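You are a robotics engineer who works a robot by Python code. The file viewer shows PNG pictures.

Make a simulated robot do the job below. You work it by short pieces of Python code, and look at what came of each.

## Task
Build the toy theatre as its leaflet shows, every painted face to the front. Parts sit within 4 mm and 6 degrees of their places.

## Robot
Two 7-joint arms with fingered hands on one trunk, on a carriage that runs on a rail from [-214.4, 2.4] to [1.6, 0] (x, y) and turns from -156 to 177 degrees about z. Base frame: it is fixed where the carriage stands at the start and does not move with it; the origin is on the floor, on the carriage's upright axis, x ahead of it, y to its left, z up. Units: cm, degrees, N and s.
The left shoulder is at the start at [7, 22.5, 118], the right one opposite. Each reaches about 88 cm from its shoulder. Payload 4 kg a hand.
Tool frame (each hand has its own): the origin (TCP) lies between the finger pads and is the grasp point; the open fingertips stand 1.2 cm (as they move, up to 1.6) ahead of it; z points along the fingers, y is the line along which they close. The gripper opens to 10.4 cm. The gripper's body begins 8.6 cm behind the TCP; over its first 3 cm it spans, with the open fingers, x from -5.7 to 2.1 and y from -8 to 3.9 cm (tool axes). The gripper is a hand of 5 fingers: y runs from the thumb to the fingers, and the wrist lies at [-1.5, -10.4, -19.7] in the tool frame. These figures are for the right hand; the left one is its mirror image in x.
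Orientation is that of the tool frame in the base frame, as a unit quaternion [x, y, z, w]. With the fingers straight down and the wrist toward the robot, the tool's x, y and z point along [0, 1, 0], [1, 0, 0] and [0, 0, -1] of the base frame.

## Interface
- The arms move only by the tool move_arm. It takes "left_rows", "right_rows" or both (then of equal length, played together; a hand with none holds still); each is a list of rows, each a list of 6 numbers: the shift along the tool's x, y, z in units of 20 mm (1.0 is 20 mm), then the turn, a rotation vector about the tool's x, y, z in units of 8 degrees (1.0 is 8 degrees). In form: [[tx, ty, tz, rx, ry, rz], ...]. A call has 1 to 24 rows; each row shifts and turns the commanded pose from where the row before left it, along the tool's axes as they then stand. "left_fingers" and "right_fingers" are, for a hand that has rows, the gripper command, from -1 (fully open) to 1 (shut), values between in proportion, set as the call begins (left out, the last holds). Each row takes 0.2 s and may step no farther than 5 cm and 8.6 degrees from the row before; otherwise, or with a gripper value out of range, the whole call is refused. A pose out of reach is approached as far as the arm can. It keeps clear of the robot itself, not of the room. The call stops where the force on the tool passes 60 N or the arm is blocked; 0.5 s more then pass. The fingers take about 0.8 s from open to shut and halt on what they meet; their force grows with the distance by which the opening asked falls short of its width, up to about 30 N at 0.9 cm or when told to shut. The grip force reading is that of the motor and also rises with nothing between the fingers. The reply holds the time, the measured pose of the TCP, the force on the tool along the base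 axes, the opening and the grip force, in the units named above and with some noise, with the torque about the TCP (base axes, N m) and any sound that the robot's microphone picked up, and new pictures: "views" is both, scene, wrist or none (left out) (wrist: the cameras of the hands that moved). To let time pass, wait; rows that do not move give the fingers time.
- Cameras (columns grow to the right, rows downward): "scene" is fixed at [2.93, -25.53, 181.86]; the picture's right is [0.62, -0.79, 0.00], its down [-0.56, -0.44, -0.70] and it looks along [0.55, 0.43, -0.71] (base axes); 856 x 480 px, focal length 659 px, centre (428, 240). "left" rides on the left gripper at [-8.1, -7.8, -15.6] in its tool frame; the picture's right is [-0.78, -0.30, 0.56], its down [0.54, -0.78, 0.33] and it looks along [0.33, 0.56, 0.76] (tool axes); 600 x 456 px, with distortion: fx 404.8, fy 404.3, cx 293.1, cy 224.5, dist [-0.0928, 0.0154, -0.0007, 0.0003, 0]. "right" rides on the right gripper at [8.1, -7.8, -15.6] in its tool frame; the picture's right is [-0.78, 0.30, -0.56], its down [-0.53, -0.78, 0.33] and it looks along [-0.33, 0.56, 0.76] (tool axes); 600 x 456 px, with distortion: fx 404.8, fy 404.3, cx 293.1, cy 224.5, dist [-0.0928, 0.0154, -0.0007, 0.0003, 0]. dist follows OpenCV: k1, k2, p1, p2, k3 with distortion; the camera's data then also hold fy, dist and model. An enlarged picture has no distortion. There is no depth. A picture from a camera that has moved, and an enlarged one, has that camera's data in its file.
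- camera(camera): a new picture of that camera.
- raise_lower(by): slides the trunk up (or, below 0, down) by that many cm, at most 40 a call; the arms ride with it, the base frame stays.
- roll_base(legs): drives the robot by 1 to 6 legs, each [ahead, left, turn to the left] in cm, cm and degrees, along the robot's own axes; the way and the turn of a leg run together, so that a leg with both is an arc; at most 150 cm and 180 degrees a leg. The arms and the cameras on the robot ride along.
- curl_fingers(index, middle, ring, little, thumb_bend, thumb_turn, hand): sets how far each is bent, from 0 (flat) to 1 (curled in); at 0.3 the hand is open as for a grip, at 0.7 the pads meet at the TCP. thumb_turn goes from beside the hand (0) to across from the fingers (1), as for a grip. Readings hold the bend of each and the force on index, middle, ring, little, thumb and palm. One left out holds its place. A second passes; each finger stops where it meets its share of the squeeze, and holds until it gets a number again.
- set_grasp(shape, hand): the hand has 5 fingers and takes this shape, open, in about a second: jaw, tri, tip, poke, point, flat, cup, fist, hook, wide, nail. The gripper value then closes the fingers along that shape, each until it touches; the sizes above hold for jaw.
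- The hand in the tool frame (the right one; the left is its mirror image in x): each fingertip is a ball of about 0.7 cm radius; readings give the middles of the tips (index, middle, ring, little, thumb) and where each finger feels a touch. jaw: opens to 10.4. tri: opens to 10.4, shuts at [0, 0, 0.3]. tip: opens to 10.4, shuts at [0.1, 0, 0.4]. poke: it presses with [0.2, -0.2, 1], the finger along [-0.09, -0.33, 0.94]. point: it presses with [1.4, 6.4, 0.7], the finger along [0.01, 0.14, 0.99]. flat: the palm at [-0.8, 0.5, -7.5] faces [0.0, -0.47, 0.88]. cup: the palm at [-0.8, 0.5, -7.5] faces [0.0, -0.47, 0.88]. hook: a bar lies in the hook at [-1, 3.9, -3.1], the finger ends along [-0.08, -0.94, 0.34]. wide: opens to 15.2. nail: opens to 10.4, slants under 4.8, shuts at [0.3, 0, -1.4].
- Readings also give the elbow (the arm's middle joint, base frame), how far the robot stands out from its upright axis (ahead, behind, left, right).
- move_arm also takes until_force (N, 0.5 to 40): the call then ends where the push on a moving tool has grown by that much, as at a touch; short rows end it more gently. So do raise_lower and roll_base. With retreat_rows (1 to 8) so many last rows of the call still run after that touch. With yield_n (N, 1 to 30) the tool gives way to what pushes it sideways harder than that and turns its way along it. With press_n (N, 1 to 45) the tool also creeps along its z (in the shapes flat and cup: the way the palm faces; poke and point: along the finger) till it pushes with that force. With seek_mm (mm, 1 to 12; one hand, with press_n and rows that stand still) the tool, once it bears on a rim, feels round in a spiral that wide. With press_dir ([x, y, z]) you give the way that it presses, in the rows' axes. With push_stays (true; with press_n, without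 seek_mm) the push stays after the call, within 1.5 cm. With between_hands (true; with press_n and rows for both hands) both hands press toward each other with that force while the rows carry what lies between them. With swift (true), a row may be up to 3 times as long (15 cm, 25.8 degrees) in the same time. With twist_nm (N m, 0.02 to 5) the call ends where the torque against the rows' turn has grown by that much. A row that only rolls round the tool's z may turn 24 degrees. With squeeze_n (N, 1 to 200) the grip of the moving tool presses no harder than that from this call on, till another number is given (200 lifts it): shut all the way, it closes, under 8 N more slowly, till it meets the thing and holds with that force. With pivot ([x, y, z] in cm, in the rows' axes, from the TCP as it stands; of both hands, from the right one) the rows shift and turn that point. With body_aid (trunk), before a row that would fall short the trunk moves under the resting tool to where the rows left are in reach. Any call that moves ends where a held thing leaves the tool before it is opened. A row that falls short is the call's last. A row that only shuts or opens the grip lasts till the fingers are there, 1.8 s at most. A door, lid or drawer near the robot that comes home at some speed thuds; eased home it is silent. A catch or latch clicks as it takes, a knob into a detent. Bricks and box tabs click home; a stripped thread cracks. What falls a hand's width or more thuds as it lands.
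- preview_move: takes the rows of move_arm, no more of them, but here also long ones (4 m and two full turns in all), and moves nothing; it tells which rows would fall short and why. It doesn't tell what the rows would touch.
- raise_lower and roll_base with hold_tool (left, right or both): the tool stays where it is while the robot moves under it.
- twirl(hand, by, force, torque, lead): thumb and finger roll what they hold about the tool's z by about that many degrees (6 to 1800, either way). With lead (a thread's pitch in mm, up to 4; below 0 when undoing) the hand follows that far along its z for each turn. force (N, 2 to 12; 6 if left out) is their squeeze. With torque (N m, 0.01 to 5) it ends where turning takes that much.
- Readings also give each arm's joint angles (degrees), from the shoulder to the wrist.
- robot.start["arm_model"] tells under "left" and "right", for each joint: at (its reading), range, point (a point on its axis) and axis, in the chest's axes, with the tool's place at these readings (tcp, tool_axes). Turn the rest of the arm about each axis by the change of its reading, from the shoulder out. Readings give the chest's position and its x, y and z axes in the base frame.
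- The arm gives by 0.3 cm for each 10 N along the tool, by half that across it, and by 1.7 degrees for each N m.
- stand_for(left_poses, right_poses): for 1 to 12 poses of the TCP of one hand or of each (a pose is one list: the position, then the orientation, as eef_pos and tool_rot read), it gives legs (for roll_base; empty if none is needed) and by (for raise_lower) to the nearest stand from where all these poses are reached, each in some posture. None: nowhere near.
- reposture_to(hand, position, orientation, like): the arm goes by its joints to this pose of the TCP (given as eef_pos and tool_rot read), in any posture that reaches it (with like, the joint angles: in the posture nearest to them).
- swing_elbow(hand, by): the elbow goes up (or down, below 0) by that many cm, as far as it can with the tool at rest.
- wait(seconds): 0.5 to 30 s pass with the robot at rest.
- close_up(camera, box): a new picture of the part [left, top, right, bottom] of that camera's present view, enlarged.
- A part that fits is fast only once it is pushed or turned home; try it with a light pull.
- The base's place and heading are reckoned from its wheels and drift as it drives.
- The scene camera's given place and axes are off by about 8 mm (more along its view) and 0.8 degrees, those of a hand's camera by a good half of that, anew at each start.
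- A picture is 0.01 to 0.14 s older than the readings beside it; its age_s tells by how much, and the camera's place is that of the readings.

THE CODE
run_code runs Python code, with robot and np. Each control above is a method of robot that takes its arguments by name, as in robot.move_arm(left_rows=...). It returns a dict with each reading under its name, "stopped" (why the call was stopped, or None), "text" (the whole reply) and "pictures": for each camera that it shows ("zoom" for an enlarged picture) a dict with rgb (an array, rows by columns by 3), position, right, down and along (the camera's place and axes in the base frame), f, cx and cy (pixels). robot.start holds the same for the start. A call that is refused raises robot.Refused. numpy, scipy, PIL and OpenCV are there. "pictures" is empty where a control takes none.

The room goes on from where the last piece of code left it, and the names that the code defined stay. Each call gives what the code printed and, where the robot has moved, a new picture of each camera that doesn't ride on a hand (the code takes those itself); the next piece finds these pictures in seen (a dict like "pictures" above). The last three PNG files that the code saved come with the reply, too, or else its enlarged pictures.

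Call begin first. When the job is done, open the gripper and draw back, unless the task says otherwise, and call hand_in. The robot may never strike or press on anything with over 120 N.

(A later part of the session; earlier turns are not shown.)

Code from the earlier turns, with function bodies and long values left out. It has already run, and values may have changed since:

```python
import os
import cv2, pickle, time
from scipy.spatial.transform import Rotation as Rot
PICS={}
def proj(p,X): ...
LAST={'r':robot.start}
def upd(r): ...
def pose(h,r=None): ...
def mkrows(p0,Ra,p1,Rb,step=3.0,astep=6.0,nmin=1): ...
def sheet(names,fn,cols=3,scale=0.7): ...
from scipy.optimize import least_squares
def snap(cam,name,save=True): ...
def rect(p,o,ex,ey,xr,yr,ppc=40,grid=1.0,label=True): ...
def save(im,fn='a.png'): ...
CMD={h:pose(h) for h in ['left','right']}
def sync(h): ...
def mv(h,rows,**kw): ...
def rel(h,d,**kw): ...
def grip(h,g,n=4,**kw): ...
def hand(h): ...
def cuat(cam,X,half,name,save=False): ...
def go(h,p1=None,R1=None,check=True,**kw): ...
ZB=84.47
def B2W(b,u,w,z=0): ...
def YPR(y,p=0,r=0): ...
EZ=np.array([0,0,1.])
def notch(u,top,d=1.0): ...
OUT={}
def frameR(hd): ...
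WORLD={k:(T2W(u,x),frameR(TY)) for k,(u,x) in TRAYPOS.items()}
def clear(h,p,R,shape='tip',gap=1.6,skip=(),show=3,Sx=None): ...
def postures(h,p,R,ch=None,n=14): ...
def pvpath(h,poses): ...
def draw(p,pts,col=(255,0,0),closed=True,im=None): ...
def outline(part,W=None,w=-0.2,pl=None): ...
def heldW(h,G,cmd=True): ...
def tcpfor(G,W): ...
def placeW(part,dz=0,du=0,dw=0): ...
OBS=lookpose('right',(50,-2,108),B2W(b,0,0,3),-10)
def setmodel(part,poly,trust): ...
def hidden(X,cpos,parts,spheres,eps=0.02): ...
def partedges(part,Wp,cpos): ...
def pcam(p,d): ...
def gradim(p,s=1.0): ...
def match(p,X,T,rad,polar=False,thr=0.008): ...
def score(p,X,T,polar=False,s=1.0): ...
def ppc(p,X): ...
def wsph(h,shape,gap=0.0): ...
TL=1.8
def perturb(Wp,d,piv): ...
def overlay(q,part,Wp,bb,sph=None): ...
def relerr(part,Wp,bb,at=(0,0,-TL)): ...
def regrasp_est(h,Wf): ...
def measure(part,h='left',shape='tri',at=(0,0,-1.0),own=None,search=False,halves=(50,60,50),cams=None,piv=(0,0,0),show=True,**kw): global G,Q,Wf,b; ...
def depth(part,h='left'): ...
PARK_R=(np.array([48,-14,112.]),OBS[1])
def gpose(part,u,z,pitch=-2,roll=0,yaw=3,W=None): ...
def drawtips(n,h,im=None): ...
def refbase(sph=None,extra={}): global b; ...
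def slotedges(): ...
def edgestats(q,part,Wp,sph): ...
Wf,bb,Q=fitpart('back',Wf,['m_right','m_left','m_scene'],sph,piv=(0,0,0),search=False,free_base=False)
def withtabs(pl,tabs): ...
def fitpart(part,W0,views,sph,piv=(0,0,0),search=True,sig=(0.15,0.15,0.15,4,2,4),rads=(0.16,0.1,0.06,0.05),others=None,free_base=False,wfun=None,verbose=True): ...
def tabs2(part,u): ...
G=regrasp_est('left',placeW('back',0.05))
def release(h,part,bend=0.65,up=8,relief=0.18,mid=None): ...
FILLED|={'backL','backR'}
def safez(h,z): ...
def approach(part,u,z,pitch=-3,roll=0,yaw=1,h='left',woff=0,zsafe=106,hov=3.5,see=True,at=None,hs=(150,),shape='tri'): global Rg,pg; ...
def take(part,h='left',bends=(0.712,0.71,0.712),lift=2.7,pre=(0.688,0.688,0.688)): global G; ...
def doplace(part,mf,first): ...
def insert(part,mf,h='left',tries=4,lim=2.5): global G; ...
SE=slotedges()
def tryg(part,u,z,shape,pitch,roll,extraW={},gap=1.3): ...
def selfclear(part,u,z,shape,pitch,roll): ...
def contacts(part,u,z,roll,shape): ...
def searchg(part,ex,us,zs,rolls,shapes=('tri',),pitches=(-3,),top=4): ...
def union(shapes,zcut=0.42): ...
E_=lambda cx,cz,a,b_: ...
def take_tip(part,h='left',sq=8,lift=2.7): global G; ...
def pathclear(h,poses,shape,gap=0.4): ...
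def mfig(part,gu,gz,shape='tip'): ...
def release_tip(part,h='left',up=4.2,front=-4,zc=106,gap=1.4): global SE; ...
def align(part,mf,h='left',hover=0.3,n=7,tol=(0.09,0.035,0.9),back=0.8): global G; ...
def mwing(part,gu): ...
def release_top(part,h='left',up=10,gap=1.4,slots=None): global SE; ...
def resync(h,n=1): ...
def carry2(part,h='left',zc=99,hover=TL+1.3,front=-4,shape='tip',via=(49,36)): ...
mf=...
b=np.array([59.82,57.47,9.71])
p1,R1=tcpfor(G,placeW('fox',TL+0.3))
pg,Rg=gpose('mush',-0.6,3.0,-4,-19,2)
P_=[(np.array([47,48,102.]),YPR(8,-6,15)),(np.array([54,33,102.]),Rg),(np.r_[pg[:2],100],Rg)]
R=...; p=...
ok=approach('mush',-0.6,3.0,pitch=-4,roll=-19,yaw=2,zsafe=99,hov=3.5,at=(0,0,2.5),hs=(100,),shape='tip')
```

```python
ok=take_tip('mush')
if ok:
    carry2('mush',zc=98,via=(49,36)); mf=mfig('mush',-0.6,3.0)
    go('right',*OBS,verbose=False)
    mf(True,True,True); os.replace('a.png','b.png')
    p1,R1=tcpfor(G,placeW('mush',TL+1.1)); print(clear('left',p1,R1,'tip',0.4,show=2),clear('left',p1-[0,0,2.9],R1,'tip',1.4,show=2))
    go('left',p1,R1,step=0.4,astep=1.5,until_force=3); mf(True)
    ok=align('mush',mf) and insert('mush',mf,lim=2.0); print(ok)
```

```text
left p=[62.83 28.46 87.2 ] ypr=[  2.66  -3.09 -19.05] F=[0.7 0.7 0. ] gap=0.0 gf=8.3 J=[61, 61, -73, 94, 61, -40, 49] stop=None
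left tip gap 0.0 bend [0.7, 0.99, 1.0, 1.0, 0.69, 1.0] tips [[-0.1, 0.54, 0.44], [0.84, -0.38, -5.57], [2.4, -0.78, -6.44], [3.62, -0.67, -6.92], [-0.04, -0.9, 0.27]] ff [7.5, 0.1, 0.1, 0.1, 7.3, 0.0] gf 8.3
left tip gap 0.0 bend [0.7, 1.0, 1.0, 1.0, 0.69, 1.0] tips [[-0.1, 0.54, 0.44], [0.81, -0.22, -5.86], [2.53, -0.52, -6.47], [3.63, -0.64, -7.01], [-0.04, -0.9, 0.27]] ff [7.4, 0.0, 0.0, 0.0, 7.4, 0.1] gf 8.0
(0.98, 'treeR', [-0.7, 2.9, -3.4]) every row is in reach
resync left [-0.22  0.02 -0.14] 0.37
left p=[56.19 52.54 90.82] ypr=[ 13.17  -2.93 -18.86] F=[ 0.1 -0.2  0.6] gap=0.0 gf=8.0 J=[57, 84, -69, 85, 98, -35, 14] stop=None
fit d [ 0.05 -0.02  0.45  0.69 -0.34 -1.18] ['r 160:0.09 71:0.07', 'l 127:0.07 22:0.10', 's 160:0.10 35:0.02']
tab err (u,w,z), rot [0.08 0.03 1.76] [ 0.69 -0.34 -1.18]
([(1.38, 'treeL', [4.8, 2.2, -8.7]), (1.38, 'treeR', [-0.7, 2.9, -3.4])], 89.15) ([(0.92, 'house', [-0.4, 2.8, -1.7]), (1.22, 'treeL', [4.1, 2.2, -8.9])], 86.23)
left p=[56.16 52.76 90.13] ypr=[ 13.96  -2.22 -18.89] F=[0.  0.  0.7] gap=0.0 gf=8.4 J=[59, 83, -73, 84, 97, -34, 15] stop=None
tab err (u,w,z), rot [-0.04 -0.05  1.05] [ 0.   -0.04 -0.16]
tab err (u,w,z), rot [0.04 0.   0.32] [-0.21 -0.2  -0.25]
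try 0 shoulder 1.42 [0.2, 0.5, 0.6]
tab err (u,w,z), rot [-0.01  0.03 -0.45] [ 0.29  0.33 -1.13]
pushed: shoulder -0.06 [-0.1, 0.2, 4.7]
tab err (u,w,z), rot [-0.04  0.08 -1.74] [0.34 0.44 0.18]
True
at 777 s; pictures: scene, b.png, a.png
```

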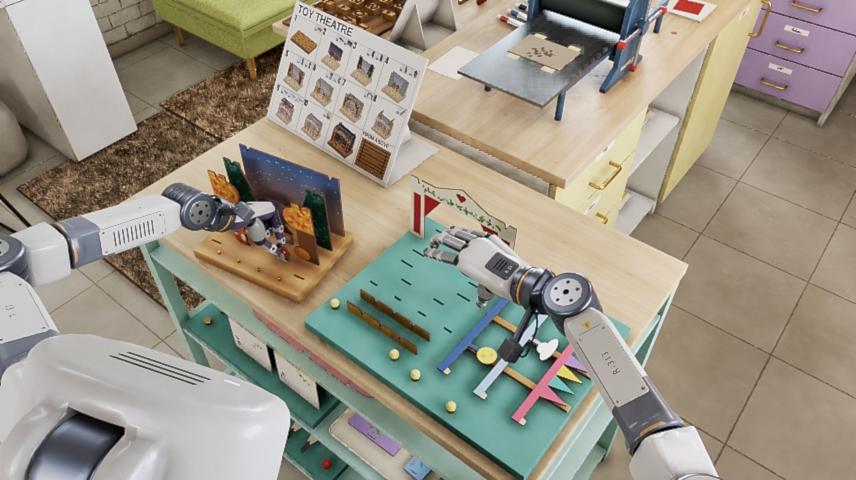

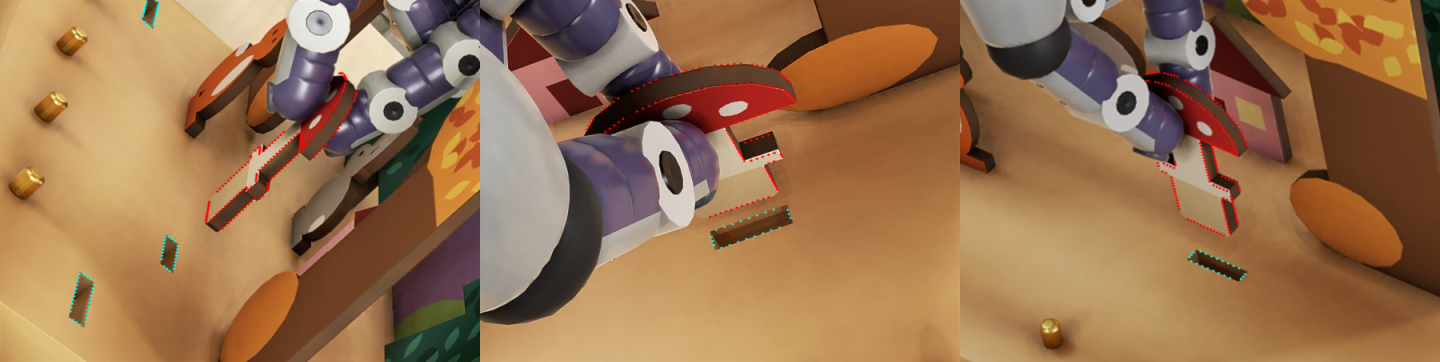

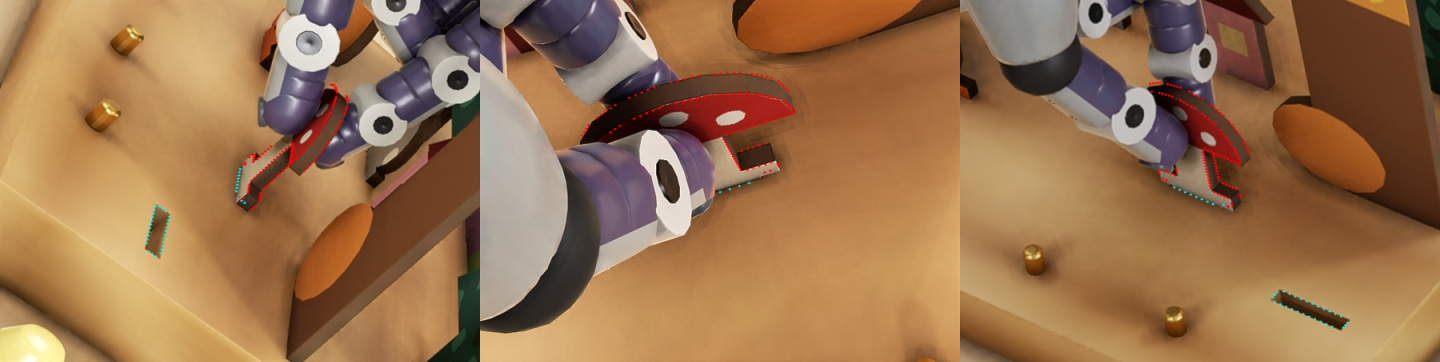

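```python
p,R=CMD['left']; print([clear('left',p+[0,0,dz],R,'tip',1.4,show=1)[0][0][:2] for dz in (1,2,2.8)])
release_tip('mush',up=2.7,front=-5.5,zc=108)
go('right',*PARK_R,verbose=False)
go('left',[55,38,112],YPR(0,-3,0)); resync('left')
upd(robot.set_grasp(shape='tri',hand='left')); grip('left',1.0,squeeze_n=200)
upd(robot.curl_fingers(index=0.65,middle=0.65,thumb_bend=0.65,ring=1,little=1,thumb_turn=1,hand='left')); hand('left')
ok=approach('pros',0.27,15.7,pitch=-1.5,roll=0,yaw=-2,zsafe=110,hov=4,at=(4,0,13),hs=(200,),shape='tri'); print(ok)
```

```text
[(1.09, 'house'), (1.19, 'treeL'), (1.25, 'treeL')]
(0.49, 'mush', [0.0, 1.4, 0.4])
left p=[ 55.3   38.17 112.12] ypr=[ 0.17 -2.92 -0.33] F=[-0.1 -0.4 -0.4] gap=1.48 gf=0.1 J=[77, 72, -52, 107, 73, -82, 31] stop=None
resync left [0.3  0.21 0.12] 0.44
left fingers gap 1.33 bend [0.65, 0.65, 1.0, 1.0, 0.66, 1.0] tips [[-0.63, 1.42, 0.42], [1.1, 1.3, 0.36], [2.48, -0.83, -6.21], [3.59, -0.94, -6.66], [0.0, -1.37, 0.34]] ff [0.0, 0.0, 0.0, 0.0, 0.1, 0.0] gf 0.0
fit d [-0.02 -0.06  0.06 -0.16 -0.21 -0.28] ['l 255:0.34']
pros shift at grip [ 0.18 -0.24  0.07]
left p=[ 78.37  24.49 100.03] ypr=[-2.75 -0.98 -0.14] F=[0.1 0.2 0. ] gap=1.34 gf=0.1 J=[80, 27, -63, 53, 57, -65, 20] stop=None
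[0.1, 0.0, 0.0, 0.0, 0.0, 0.0]
True
at 799 s; pictures: scene, a.png
```

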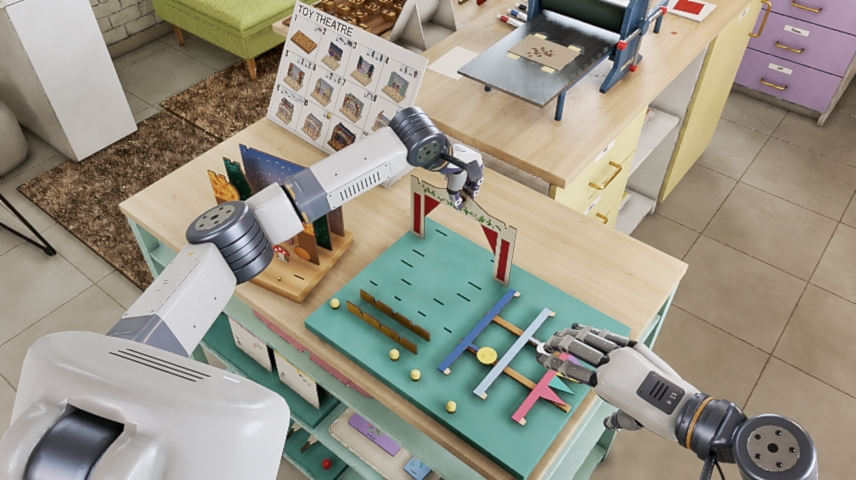

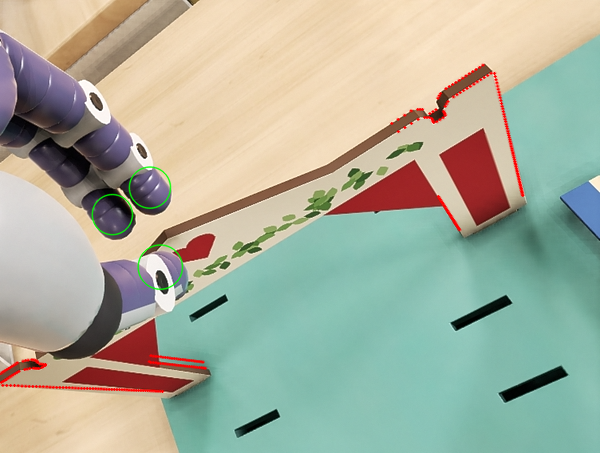

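```python
ok=take('pros')
rel('left',[0,0,3],step=0.5,verbose=False)
for i in range(3):
    upd(robot.wait(seconds=0.8)); t=LAST['r']['left_fingertips']; print(t[0],t[1],t[4],LAST['r']['left_finger forces'])
setmodel('pros',withtabs(OUT['pros'],[(-10.35,2.4),(10.35,2.4)]),lambda u,z:abs(u)>8.75)
SE0=SE; SE=(np.zeros((0,3)),np.zeros((0,3)))
measure('pros',own=(4,0,8),at=(0,0,6),search=True,piv=(0.27,0,15.7),halves=(130,260,100),sig=(0.2,0.2,0.2,3,3,6),cams=('left','scene'))
SE=SE0
for q in Q: print(q['cam']); edgestats(q,'pros',Wf,wsph('left','tri'))
```

```text
left fingers gap 0.69 bend [0.68, 0.68, 1.0, 1.0, 0.68, 1.0] tips [[-0.59, 1.0, 0.45], [1.1, 0.89, 0.37], [2.48, -0.83, -6.21], [3.59, -0.94, -6.66], [0.01, -1.1, 0.31]] ff [0.0, 0.1, 0.0, 0.0, 0.1, 0.0] gf 0.1
left p=[ 78.36  24.47 100.02] ypr=[-2.92 -1.05 -0.05] F=[-0.2 -0.4 -0.3] gap=0.0 gf=12.7 J=[80, 27, -63, 53, 57, -65, 20] stop=None
left fingers gap 0.0 bend [0.71, 0.71, 1.0, 1.0, 0.7, 1.0] tips [[-0.55, 0.61, 0.32], [0.98, 0.46, 0.23], [2.48, -0.83, -6.21], [3.59, -0.94, -6.66], [-0.06, -0.83, 0.35]] ff [7.5, 4.9, 0.1, 0.0, 12.6, 0.1] gf 12.7
left fingers gap 0.0 bend [0.71, 0.71, 1.0, 1.0, 0.7, 1.0] tips [[-0.55, 0.61, 0.32], [0.98, 0.46, 0.23], [2.48, -0.83, -6.21], [3.59, -0.94, -6.66], [-0.06, -0.83, 0.35]] ff [7.7, 4.6, 0.1, 0.0, 12.4, 0.0] gf 12.6
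[-0.55, 0.61, 0.32] [0.98, 0.46, 0.23] [-0.06, -0.83, 0.35] [7.7, 4.7, 0.1, 0.0, 12.5, 0.0]
[-0.55, 0.61, 0.32] [0.98, 0.46, 0.23] [-0.06, -0.83, 0.35] [7.8, 4.7, 0.0, 0.1, 12.5, 0.1]
[-0.55, 0.61, 0.32] [0.98, 0.46, 0.23] [-0.06, -0.83, 0.35] [7.7, 4.7, 0.0, 0.1, 12.3, 0.0]
fit d [ 0.05 -0.26  0.1   1.14 -0.75  0.85] ['l 324:0.14', 's 362:0.14']
tab err (u,w,z), rot [35.53 19.71  3.61] [ 0.88 -1.04 -9.69]
left
  face -0.2 n [-1.0, -0.0] d -9.2 out by -0.01 mm 12
  face -0.2 n [-1.0, -0.0] d 11.5 out by 0.63 mm 12
  face -0.2 n [-1.0, -0.0] d 12.1 out by -0.00 mm 60
  face -0.2 n [0.0, -1.0] d 0.0 out by 0.10 mm 12
  face -0.2 n [0.0, -1.0] d 1.7 out by -0.03 mm 33
  face -0.2 n [0.0, 1.0] d 14.0 out by 0.12 mm 6
  face -0.2 n [0.0, 1.0] d 15.0 out by 0.05 mm 29
  face -0.2 n [1.0, -0.0] d -9.2 out by 0.71 mm 12
  face -0.2 n [1.0, -0.0] d 11.5 out by -0.03 mm 12
  face -0.2 n [1.0, -0.0] d 12.1 out by 0.03 mm 60
  face 0.2 n [0.0, 1.0] d 15.0 out by -0.33 mm 26
  face 0.2 n [1.0, -0.0] d -9.2 out by -0.49 mm 7
scene
  face -0.2 n [-1.0, -0.0] d -9.2 out by 0.03 mm 11
  face -0.2 n [-1.0, -0.0] d 11.5 out by 0.01 mm 12
  face -0.2 n [-1.0, -0.0] d 12.1 out by 0.06 mm 54
  face -0.2 n [0.0, -1.0] d 0.0 out by 0.02 mm 14
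  face -0.2 n [0.0, -1.0] d 1.7 out by -0.03 mm 34
  face -0.2 n [0.0, 1.0] d 14.0 out by 0.38 mm 6
  face -0.2 n [0.0, 1.0] d 15.0 out by 0.33 mm 18
  face -0.2 n [1.0, -0.0] d -9.2 out by 0.67 mm 12
  face -0.2 n [1.0, -0.0] d 11.5 out by 0.30 mm 12
  face -0.2 n [1.0, -0.0] d 12.1 out by 0.30 mm 60
  face 0.2 n [0.0, 1.0] d 15.0 out by -0.17 mm 15
  face 0.2 n [1.0, -0.0] d -9.2 out by -0.18 mm 9
  face 0.2 n [1.0, -0.0] d 11.5 out by -0.13 mm 9
  face 0.2 n [1.0, -0.0] d 12.1 out by -0.10 mm 60
at 807 s; pictures: scene, a.png
```

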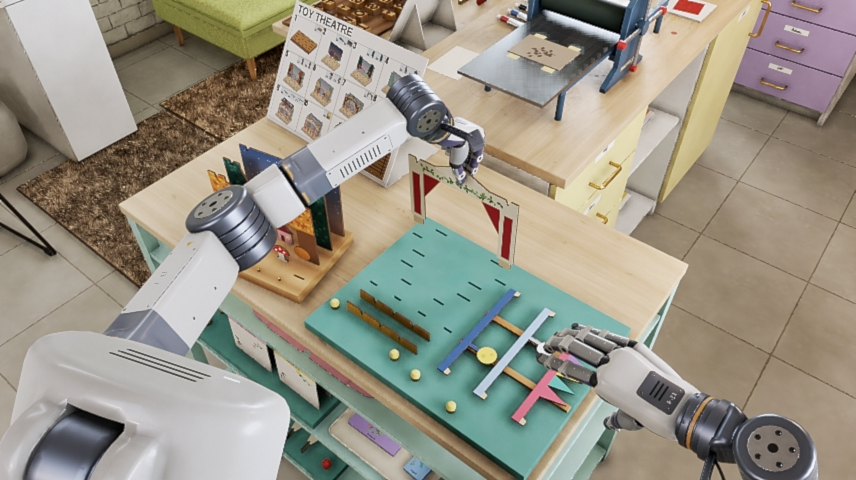

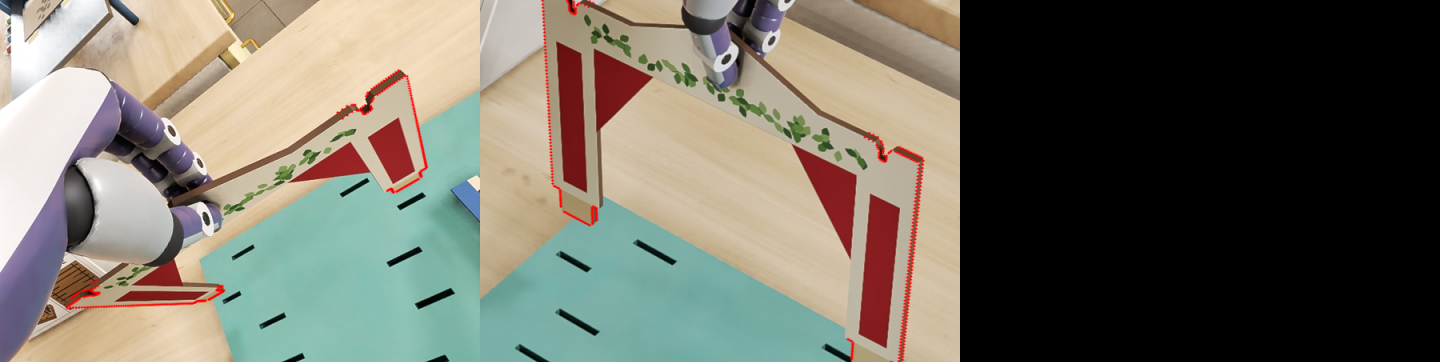

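```python
def mviews(part,specs,shape,h='left',show=False,**kw):
    global G,Wf,Q
    Wp=heldW(h,G); ns=[]
    for i,(cam,at,hf) in enumerate(specs): cuat(cam,Wp[0]+Wp[1].apply(at),hf,f'v{i}'); ns.append(f'v{i}')
    sph=wsph(h,shape); Wf,_,Q=fitpart(part,Wp,ns,sph,**kw); G=regrasp_est(h,Wf)
    if show: sheet([overlay(q,part,Wf,b,sph)[:453,(128 if q['cam']=='scene' else 0):][:,:600] for q in Q],'a.png',3,0.8)
    else: save(np.zeros((8,8,3),np.uint8),'a.png')
def mp(search=False,show=False,big=False):
    mviews('pros',[('right',(3,0,1),80),('left',(10.35,0,0),70),('left',(-10.35,0,0),70),('scene',(10.35,0,1),60),('scene',(-10.35,0,1),60)],'tri',show=show,search=search,piv=(0.27,0,15.7),sig=(0.2,0.2,0.2,2,1.5,2) if big else (0.1,0.1,0.12,0.8,0.6,1),verbose=show)
    print('  rot',relerr('pros',Wf,b)[1],end=''); tabs2('pros',10.35)
go('left',[66,28,119],None,step=1.2,verbose=False)
p1,R1=tcpfor(G,placeW('pros',TL+1.5,dw=-0.8))
go('left',np.r_[p1[:2],120],R1,step=1.2,astep=1.5,verbose=False); resync('left')
go('left',p1+[0,0,5],R1,step=1.0,until_force=3,verbose=False); go('left',p1,R1,step=0.6,until_force=3)
go('right',*OBS,verbose=False)
mp(True,True,True)
```

```text
left p=[ 52.6   55.94 103.5 ] ypr=[ 6.32 -0.27  0.55] F=[ 0.1 -0.3 -0.7] gap=0.0 gf=12.6 J=[64, 87, -54, 92, 81, -64, 12] stop=None
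fit d [-0.07  0.08  0.11  0.89 -0.38 -0.53] ['r 277:0.10 56:0.04', 'l 79:0.05 4:0.15', 'l 76:0.05 18:0.04', 's 139:0.09 28:0.02', 's 90:0.10 28:0.02']
  rot [ 0.89 -0.38 -0.53]   tabs [ 0.05 -0.35  1.54] [ 0.05 -0.54  1.68]
at 828 s; pictures: scene, a.png
```

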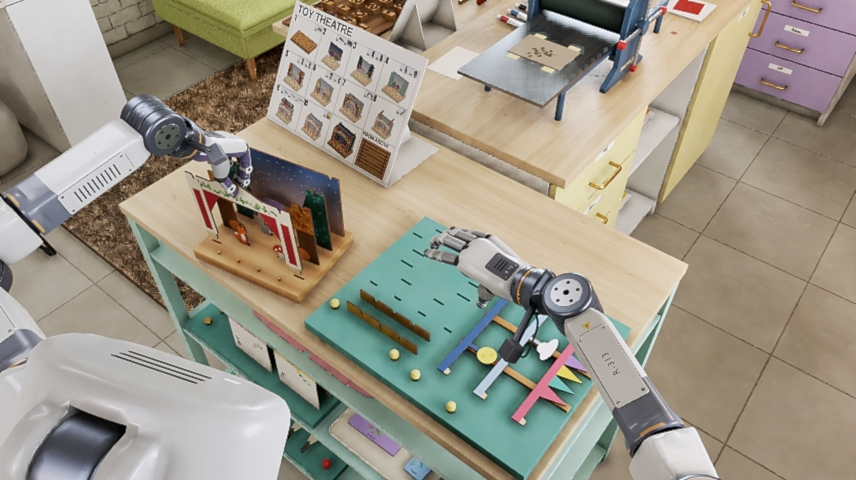

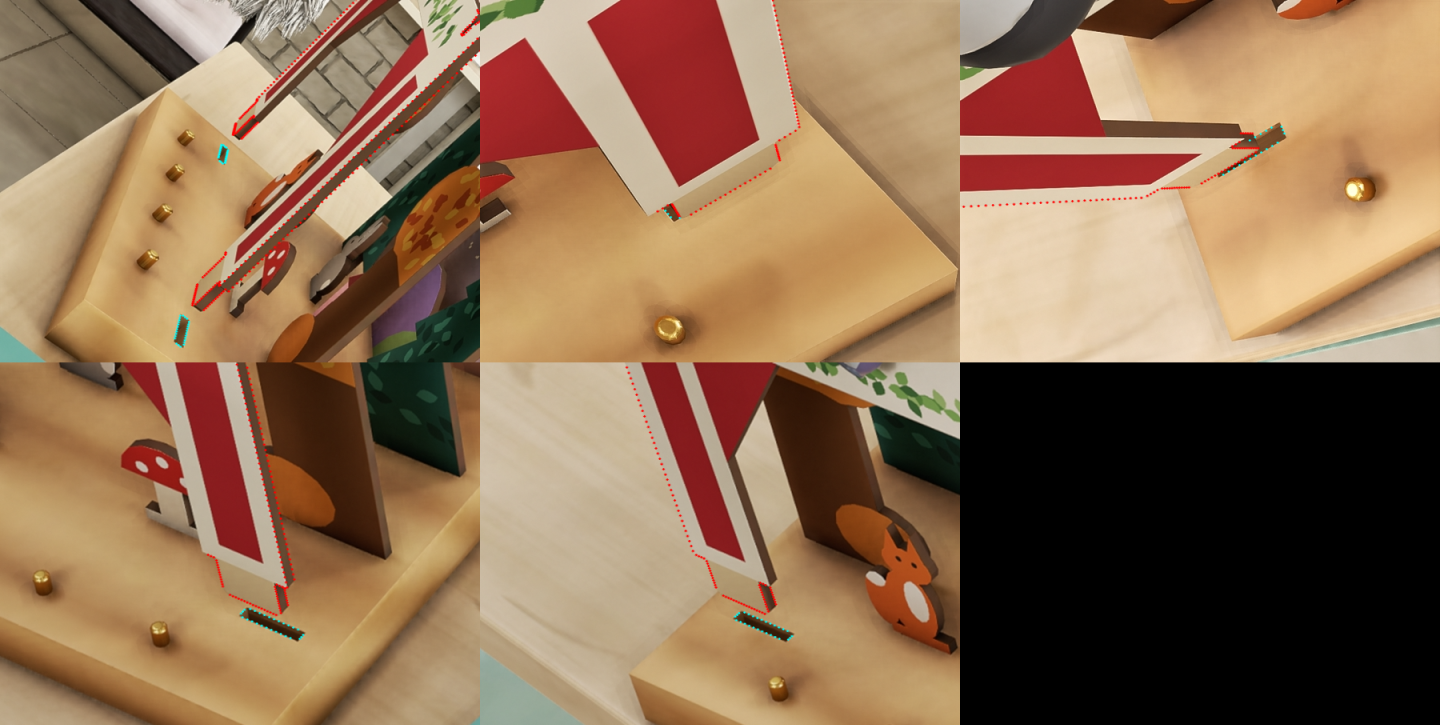

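```python
def prosW(zR,roll,yaw=0):
    Rk=frameR(b[2])*Rot.from_rotvec(np.radians([0,0,yaw]))*Rot.from_rotvec(np.radians([0,roll,0]))
    return B2W(b,10.35,-6.75,zR)-Rk.apply([10.35,0,-TL]),Rk
def tabe(): return relerr('pros',Wf,b,(-10.35,0,-TL))[0]+[10.35,0,0],relerr('pros',Wf,b,(10.35,0,-TL))[0]-[10.35,0,0]
def dip(h,p1,R1,back=0.8):
    p0,Ra=CMD[h]; rows=mkrows(p0,Ra,p1+[0,0,back],R1,0.3,0.6,3)+[[0]*6]+mkrows(p1+[0,0,back],R1,p1,R1,0.16)+[[0]*6]*3
    for i in range(0,len(rows),24): mv(h,rows[i:i+24])
ROLL=1.5
p1,R1=tcpfor(G,prosW(0.3,ROLL))
for i in range(7):
    dip('left',p1,R1); mp(search=(i<2)); eL,eR=tabe(); a=relerr('pros',Wf,b)[1]
    if abs(eR[1])<0.035 and abs(eR[0])<0.09 and abs(eL[1])<0.12: print('aligned'); break
    if abs(a[2])>0.25 or abs(a[0])>0.6 or abs(a[1]-ROLL)>0.4: p1,R1=tcpfor(G,prosW(0.3,ROLL))
    else: p1=p1-frameR(b[2]).apply(eR-[0,0,0.3])*0.7
```

```text
rot [-0.22  1.5   0.45]   tabs [ 0.02 -0.13  0.84] [0.01 0.04 0.3 ]
  rot [ 0.2   1.73 -0.05]   tabs [-0.01  0.02  0.85] [-0.02  0.    0.23]
aligned
at 833 s; pictures: scene, a.png
```

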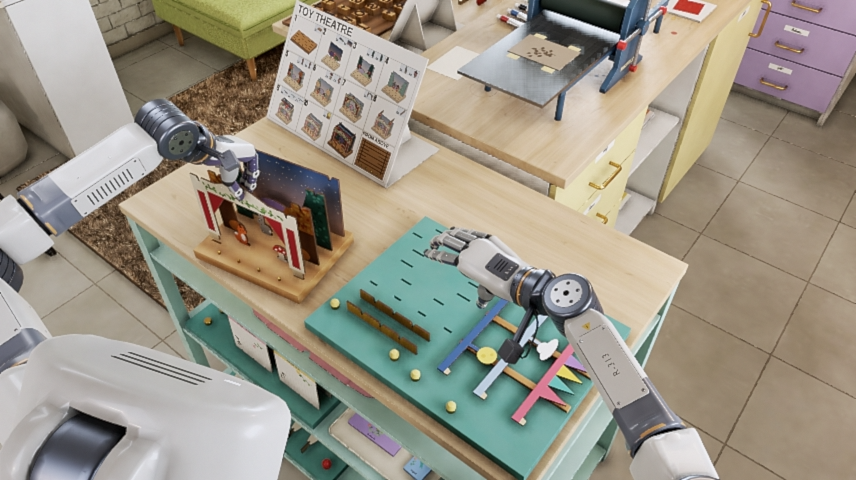

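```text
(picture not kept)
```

```python
r=rel('left',[0,0,-0.68],step=0.12,until_force=2.0); mp(); eL,eR=tabe()
if eR[2]<-0.25 and abs(eL[1])<0.05:
    r=rel('left',[0,0,-0.5],step=0.12,until_force=2.0); mp(True)
```

```text
left p=[ 53.38  55.45 101.81] ypr=[6.91 0.47 2.95] F=[0.7 0.4 0. ] gap=0.0 gf=12.1 J=[62, 85, -54, 93, 77, -64, 14] stop=None
  rot [0.29 1.77 0.07]   tabs [-0.01  0.01  0.2 ] [-0.02  0.04 -0.43]
left p=[ 53.47  55.43 101.42] ypr=[6.91 0.47 2.95] F=[-0.4  0.3 -0.4] gap=0.0 gf=12.8 J=[62, 85, -54, 93, 77, -63, 14] stop=None
  rot [ 0.28  1.73 -0.03]   tabs [-0.01  0.06 -0.17] [-0.02  0.05 -0.8 ]
at 836 s; pictures: scene, a.png
```

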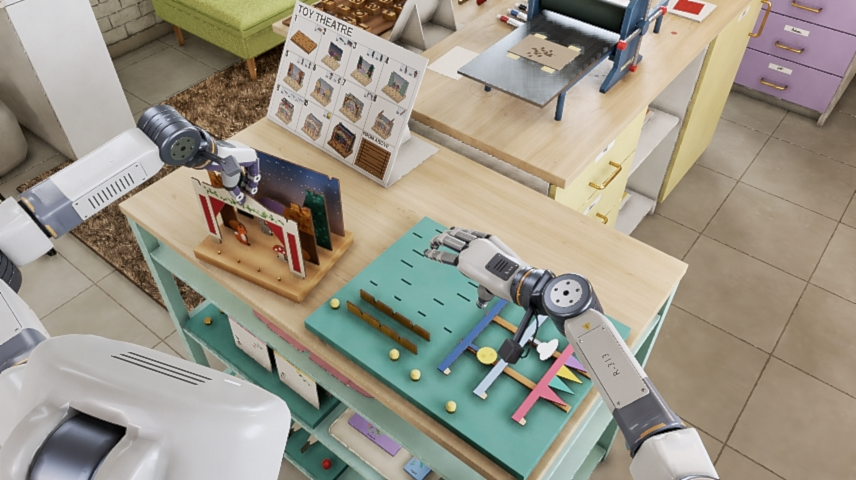

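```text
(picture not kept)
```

```python
r=go('left',*tcpfor(G,placeW('pros',TL-0.95)),step=0.12,astep=0.3,until_force=4); mp()
r=go('left',*tcpfor(G,placeW('pros',-0.25)),step=0.2,until_force=5); print(depth('pros'))
G=regrasp_est('left',placeW('pros',max(0,depth('pros')))); mp(False,True)
```

```text
left p=[ 53.2   55.92 100.95] ypr=[6.82 0.67 1.09] F=[-0.1 -0.1 -0.3] gap=0.0 gf=12.0 J=[61, 86, -54, 91, 79, -61, 13] stop=None
  rot [ 0.18  0.1  -0.07]   tabs [-0.02  0.08 -0.99] [-0.02  0.05 -1.03]
left p=[ 53.29  55.9  100.21] ypr=[6.82 0.91 1.03] F=[ 0.8 -0.5  3.9] gap=0.0 gf=13.3 J=[60, 86, -55, 91, 80, -60, 13] stop=None
-0.05
fit d [-0.04  0.01  0.09  0.13 -0.12  0.  ] ['r 206:0.09 23:0.26', 'l 41:0.02 11:0.05', 'l 27:0.08 11:0.02', 's 93:0.06 2:0.33', 's 36:0.03 6:0.44']
  rot [ 0.13 -0.12  0.  ]   tabs [-0.01  0.05 -1.73] [-0.01  0.05 -1.68]
at 839 s; pictures: scene, a.png
```

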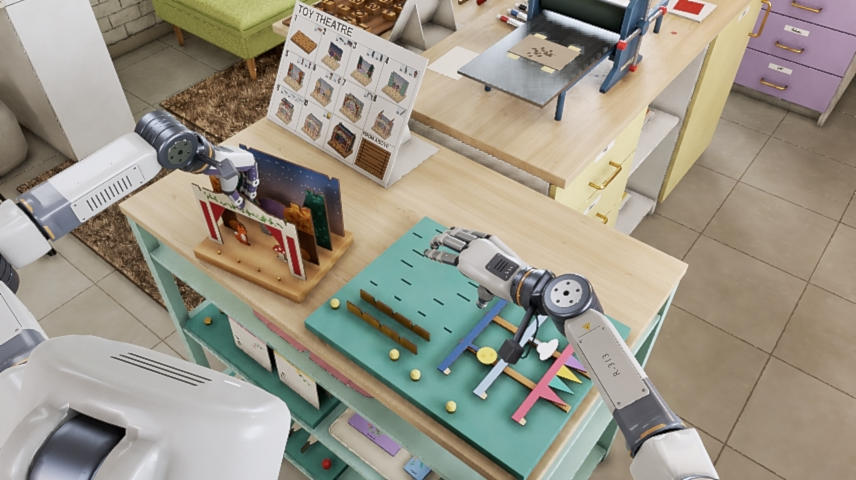

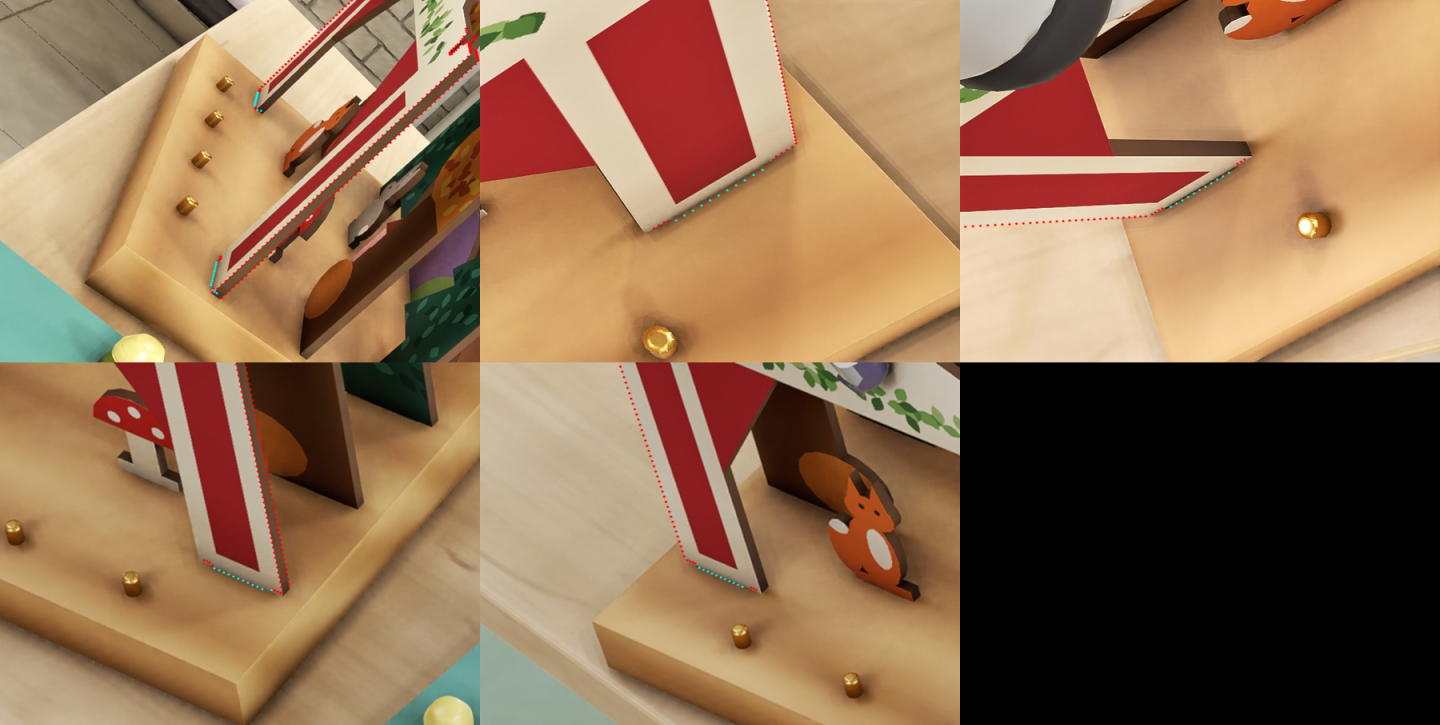

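```python
release('left','pros',bend=0.65,up=10); FILLED|={'proL','proR'}; SE=(np.zeros((0,3)),np.zeros((0,3)))
go('left',[46,62,116],YPR(10,0,0)); resync('left')
snap('left','t',False)
cuat('scene',B2W(b,0,0,9),85,'s1'); cuat('right',B2W(b,0,0,10),110,'r1'); cuat('left',B2W(b,2,0,10),200,'l1_')
def cardfit(names,parts,sph=None):
    out={}
    for k in parts:
        Wn,_,Q_=fitpart(k,placeW(k),names,sph,search=False,sig=(0.03,0.03,0.03,0.8,0.4,0.5),rads=(0.2,0.12,0.08,0.05),wfun=lambda X:np.ones(len(X)),verbose=False); out[k]=Wn
        Rb=frameR(b[2]); us=[-10,10] if k in('back','pros') else [0]
        print(k,[np.round(Rb.inv().apply(Wn[0]+Wn[1].apply([u,0,14])-B2W(b,0,0)),2).tolist() for u in us])
    return out
CARDS=['back','firL','firR','treeL','treeR','pros']
CW=cardfit(['s1','r1'],CARDS); WORLD.update(CW)
def allover(n,parts,im=None,sph=None):
    q=PICS[n] if isinstance(n,str) else n; im=q['rgb'].copy() if im is None else im
    for k in parts:
        Wp=WORLD[k]; Xl,Tl=partedges(k,Wp,q['position']); X=Wp[0]+Wp[1].apply(Xl); m=~hidden(X,q['position'],WORLD,sph)&(X[:,2]>ZB)
        for uv in proj(q,X[m]):
            if abs(uv).max()<3000: cv2.circle(im,tuple(((uv-0.5)*16).round().astype(int).tolist()),11,(0,255,255),-1,cv2.LINE_AA,4)
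    return im
sheet([allover('s1',CARDS)[:453,128:728],allover('r1',CARDS)[:453],allover('l1_',CARDS)[:453]],'a.png',3,0.9)
```

```text
left p=[ 53.4   55.89 110.11] ypr=[6.81 0.93 0.7 ] F=[-0.3  0.   0.2] gap=1.37 gf=0.0 J=[70, 81, -46, 87, 78, -78, 10] stop=None
left p=[ 45.87  61.84 115.94] ypr=[ 9.66 -0.16 -0.01] F=[-0.2  0.2  0.2] gap=1.37 gf=0.0 J=[73, 91, -42, 85, 85, -84, 3] stop=None
resync left [-0.12 -0.17 -0.07] 0.36
back [[-9.92, 6.78, 14.07], [10.08, 6.92, 13.94]]
firL [[-10.02, 2.25, 13.99]]
firR [[9.98, 2.26, 14.0]]
treeL [[-10.0, -2.27, 13.99]]
treeR [[9.99, -2.26, 14.01]]
pros [[-10.01, -6.74, 13.98], [9.99, -6.76, 14.01]]
at 845 s; pictures: scene, a.png
```

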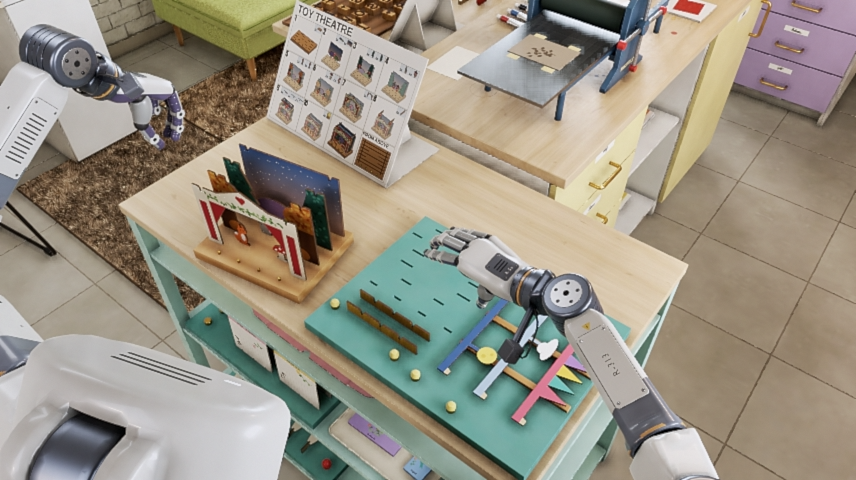

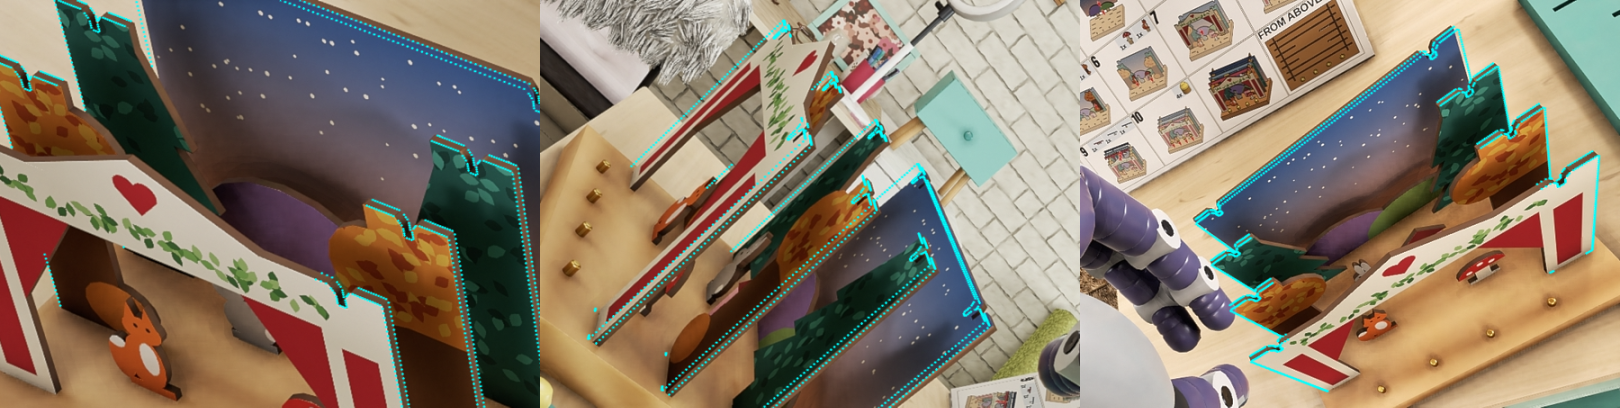

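```python
for k in CARDS: WORLD[k]=placeW(k)
REFS=list(CARDS)
def refedges(q,al,sph,zmin=0.05):
    Xs=[];Ts=[]
    H,W_=q['rgb'].shape[:2]
    for k in REFS:
        Wp=WORLD[k]; Xl,Tl=partedges(k,Wp,q['position']); Xs.append(Wp[0]+Wp[1].apply(Xl));Ts.append(Wp[1].apply(Tl))
    X=np.concatenate(Xs);T=np.concatenate(Ts); uv=proj(q,X); m=(X[:,2]>ZB+zmin)&(uv[:,0]>0)&(uv[:,0]<W_)&(uv[:,1]>0)&(uv[:,1]<H)&((X-q['position'])@q['along']>3); X,T=X[m],T[m]
    if len(X)==0: return X,T
    m=~hidden(X,q['position'],al,sph); return X[m],T[m]
def shiftsearch(p,X,T,rng_):
    gradim(p,1.5); k=p['f']/np.median(np.linalg.norm(X-p['position'],axis=1)); stp=max(0.03,1.5/k); g=np.arange(-rng_,rng_+1e-6,stp); best=(-1,None)
    for a_ in g:
        for c_ in g:
            d=a_*p['right']+c_*p['down']; s_=score(p,X+d,T,False,1.5)*np.exp(-0.5*(a_*a_+c_*c_)/(2.5*rng_)**2)
            if s_>best[0]: best=(s_,d)
    return best[1]
def fit2(part,W0,views,sph,piv=(0,0,0),search=True,sig=(0.15,0.15,0.15,4,2,4),rads=(0.12,0.08,0.06,0.05),verbose=True,useref=True,wfun=None):
    piv=np.array(piv,float); others={k:v for k,v in WORLD.items() if k!=part}; allp=dict(others)
    if part: allp[part]=W0
    V=[]
    for n in views:
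        p=PICS[n]; d0=np.zeros(6)
        if useref and p['cam']!='scene':
            X,T=refedges(p,allp,sph)
            if len(X)>25: d0[:3]=-shiftsearch(p,X,T,0.5 if p['cam']=='right' else 0.35)
        V.append(dict(p=p,d=d0))
    d=np.zeros(6)
    def vis(v,Wp):
        q=pcam(v['p'],v['d']); Xl,Tl=partedges(part,Wp,q['position']); X=Wp[0]+Wp[1].apply(Xl); al=dict(others); al[part]=Wp
        k=~hidden(X,q['position'],al,sph)&(X[:,2]>ZB+0.03); return q,Xl[k],Tl[k],al
    if search:
        for v in V: gradim(v['p'],2.5);gradim(v['p'],1.0)
        E=[vis(v,W0) for v in V]
        def tot(dd,s):
            Wp=perturb(W0,dd,piv); return sum(score(q,Wp[0]+Wp[1].apply(Xl),Wp[1].apply(Tl),False,s) for q,Xl,Tl,_ in E if len(Xl))
        from scipy.optimize import differential_evolution as de
        sg=np.array(sig); d=de(lambda dd:-tot(dd,2.5)*np.exp(-0.02*((dd/sg)**2).sum()),[(-2.2*s_,2.2*s_) for s_ in sg],popsize=16,maxiter=70,tol=0.003,seed=1,polish=False).x
    for rad in rads:
        Wp=perturb(W0,d,piv); ob=[]
        for v in V:
            gradim(v['p']); q,Xl,Tl,al=vis(v,Wp); k=ppc(q,Wp[0]); o_={'k':k}
            if len(Xl):
                uv,nn,ok,wt=match(q,Wp[0]+Wp[1].apply(Xl),Wp[1].apply(Tl),max(2.5,rad*k)); wt=wt*(1 if wfun is None else wfun(Xl)); o_['part']=(Xl[ok],uv[ok],nn[ok],wt[ok])
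            if useref:
                X,T=refedges(q,al,sph)
                if len(X):
                    uv,nn,ok,wt=match(q,X,T,max(2.5,rad*k)); o_['ref']=(X[ok],uv[ok],nn[ok],wt[ok]*0.7)
            ob.append(o_)
        def f(x,rep=False):
            Wp=perturb(W0,x[:6],piv); out=[];info=[]
            for i,(v,o_) in enumerate(zip(V,ob)):
                dv=x[6+6*i:12+6*i]; q=pcam(v['p'],dv); inf=[v['p']['cam'][0]]
                for key in ('part','ref'):
                    if key in o_ and len(o_[key][0]):
                        Xl,uv,nn,wt=o_[key]; X=Wp[0]+Wp[1].apply(Xl) if key=='part' else Xl
                        e=((proj(q,X)-uv)*nn).sum(1)/o_['k']; z=e/0.015; out.append(z/(1+z*z)**0.25*wt*0.4); inf.append(f"{len(e)}:{np.median(np.abs(e))*10:.2f}")
                out.append(dv/(np.array([.04,.04,.04,.015,.015,.015]) if v['p']['cam']=='scene' else np.array([.12,.12,.12,.2,.2,.2]))); info.append(' '.join(inf))
            out.append(x[:6]/np.array(sig)); return info if rep else np.concatenate(out)
        s_=least_squares(f,np.r_[d,np.concatenate([v['d'] for v in V])],max_nfev=15); d=s_.x[:6]
        for i,v in enumerate(V): v['d']=s_.x[6+6*i:12+6*i]
    if verbose: print('fit d',d,f(s_.x,True))
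    return perturb(W0,d,piv),[pcam(v['p'],v['d']) for v in V]
REFS=[k for k in CARDS if k!='back']
cuat('scene',B2W(b,0,4,12),100,'s1')
Wn,Q=fit2('back',placeW('back'),['s1','r1','l1_'],wsph('left','tri',1.3),search=False,sig=(0.03,0.03,0.03,0.8,0.3,0.3))
print([np.round(frameR(b[2]).inv().apply(Wn[0]+Wn[1].apply([u,0,14])-B2W(b,0,0)),2).tolist() for u in (-10,10)],[q['position']-PICS[n]['position'] for q,n in zip(Q,['s1','r1','l1_'])])
REFS=list(CARDS); save(np.zeros((8,8,3),np.uint8))
# rail reach check
def railW(side,dz=0,H=3.25): return B2W(b,10*side,0,13+H-2.25+dz),frameR(b[2]+90)
for side in (-1,1):
    p,R=gpose('rail',0,0.9,-2,0,0,W=railW(side))
    for c_,q,el in postures('left',p,R)[:3]: print(side,round(c_,3),q.round(),el)
    print(pvpath('left',[(np.array([55,25,92.]),YPR(0,-2)),(np.array([55,30,108.]),YPR(0,-2)),(np.array([52,40,108.]),YPR(50,-2)),(p+[0,0,8],R),(p,R)]))
```

```text
fit d [ 0.08 -0.01  0.08 -0.23 -0.17 -0.11] ['s 250:0.18 674:0.19', 'r 233:0.59 821:0.29', 'l 177:0.15 631:0.24']
[[-9.96, 6.82, 14.05], [10.04, 6.78, 14.11]] [array([-0.02, -0.03,  0.02]), array([-0.07,  0.02,  0.02]), array([-0.09, -0.18,  0.08])]
-1 0.028 [ 77.  13.  61.  50. -86. -77.  44.] [ 39.2   31.54 111.91]
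-1 0.046 [ 67.  22.  32.  50. -55. -91.  49.] [ 36.15  36.33 107.38]
-1 0.062 [ 91.  57. -89.  50.  50. -92.  91.] [ 27.08  49.91 118.38]
every row is in reach
1 0.114 [ 65.  -7.  41.  69. -79. -95.  51.] [ 38.44  19.29 105.45]
1 0.138 [ 106.   45. -117.   69. -108.  100.  -60.] [ 31.52  45.25 124.14]
1 0.143 [ 103.   46. -111.   69.   68. -102.  119.] [ 31.44  45.64 122.84]
every row is in reach
at 845 s; pictures: scene, a.png
```

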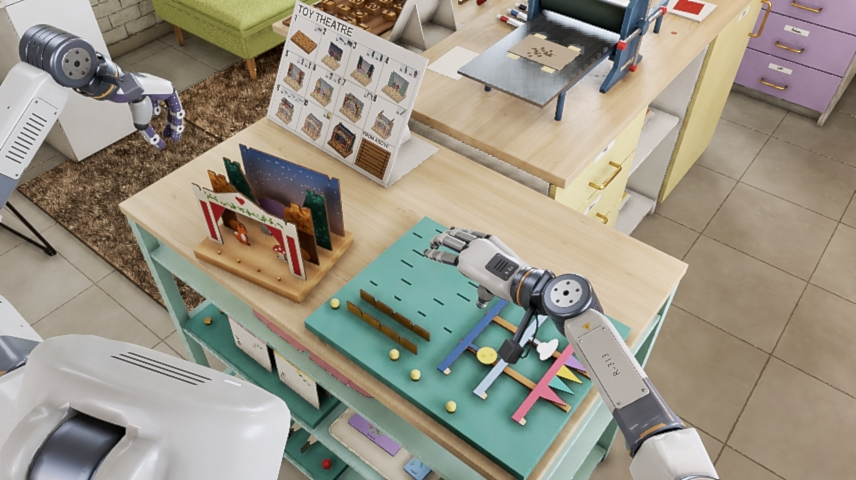

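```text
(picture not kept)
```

```python
go('right',*PARK_R,verbose=False)
upd(robot.set_grasp(shape='tip',hand='left')); grip('left',1.3,squeeze_n=10)
def railpoly(H,bn=True):
    z0=2.25-H; pl=[(-8.3,z0)]
    if bn:
        for u in (-6.75,-2.25,2.25,6.75): pl+=[(u-.52,z0),(u-.22,z0+.45),(u-.22,z0+1),(u+.22,z0+1),(u+.22,z0+.45),(u+.52,z0)]
    return pl+[(8.3,z0),(8.3,2.25)]+notch(4.5,2.25)+notch(0,2.25)+notch(-4.5,2.25)+[(-8.3,2.25)]
for k in ('rail1','rail2'): setmodel(k,railpoly(3.25),lambda u,z:z>0.1)
go('left',[48,40,110],YPR(0,-3),verbose=False); resync('left')
print(clear('left',*gpose('rail1',0,1.1,-4,0,2),'tip',1.3,['rail1']))
ok=approach('rail1',0,1.1,pitch=-4,roll=0,yaw=2,zsafe=96,hov=3.5,at=(2,0,1.5),hs=(150,),shape='tip'); os.replace('a.png','b.png')
if ok and take_tip('rail1',sq=10,lift=3):
    rel('left',[0,0,3],verbose=False); Wp=heldW('left',G)
    cuat('scene',Wp[0],55,'s1'); save(rect('s1',Wp[0]+Wp[1].apply([0,-0.2,0]),Wp[1].apply([1,0,0]),EZ,(-10,10),(-3,3.5),56,1))
```

```text
resync left [ 0.23 -0.18 -0.2 ] 0.41
([(0.38, 'rail2', [-0.3, 2.5, -0.9]), (13.33, 'pros', [4.8, 2.2, -8.7]), (14.33, 'treeR', [4.8, 2.2, -8.7])], 84.31)
fit d [ 0.01 -0.03  0.02 -0.03  0.01 -0.12] ['l 106:0.04']
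rail1 shift at grip [-0.07  0.12  0.02]
left p=[54.8  25.47 85.66] ypr=[ 1.06 -3.89 -0.2 ] F=[0.  0.3 0.3] gap=1.29 gf=0.0 J=[46, 58, -62, 115, 32, -66, 60] stop=None
[0.0, 0.0, 0.0, 0.0, 0.0, 0.0]
left p=[54.85 25.56 85.64] ypr=[ 1.14 -3.97 -0.12] F=[ 3.   0.6 -0.1] gap=0.0 gf=10.3 J=[46, 58, -62, 115, 32, -66, 60] stop=None
left tip gap 0.0 bend [0.68, 1.0, 1.0, 1.0, 0.7, 1.0] tips [[-0.09, 0.62, 0.44], [0.96, -0.32, -5.75], [2.48, -0.61, -6.51], [3.7, -0.58, -7.03], [0.0, -0.66, 0.33]] ff [10.8, 0.0, 0.0, 0.0, 8.2, 0.0] gf 10.3
left tip gap 0.0 bend [0.68, 1.0, 1.0, 1.0, 0.7, 1.0] tips [[-0.09, 0.62, 0.44], [0.88, -0.19, -5.91], [2.51, -0.34, -6.63], [3.71, -0.52, -7.01], [0.01, -0.86, 0.3]] ff [9.8, 0.0, 0.0, 0.1, 9.8, 0.0] gf 10.1
at 864 s; pictures: scene, b.png, a.png
```

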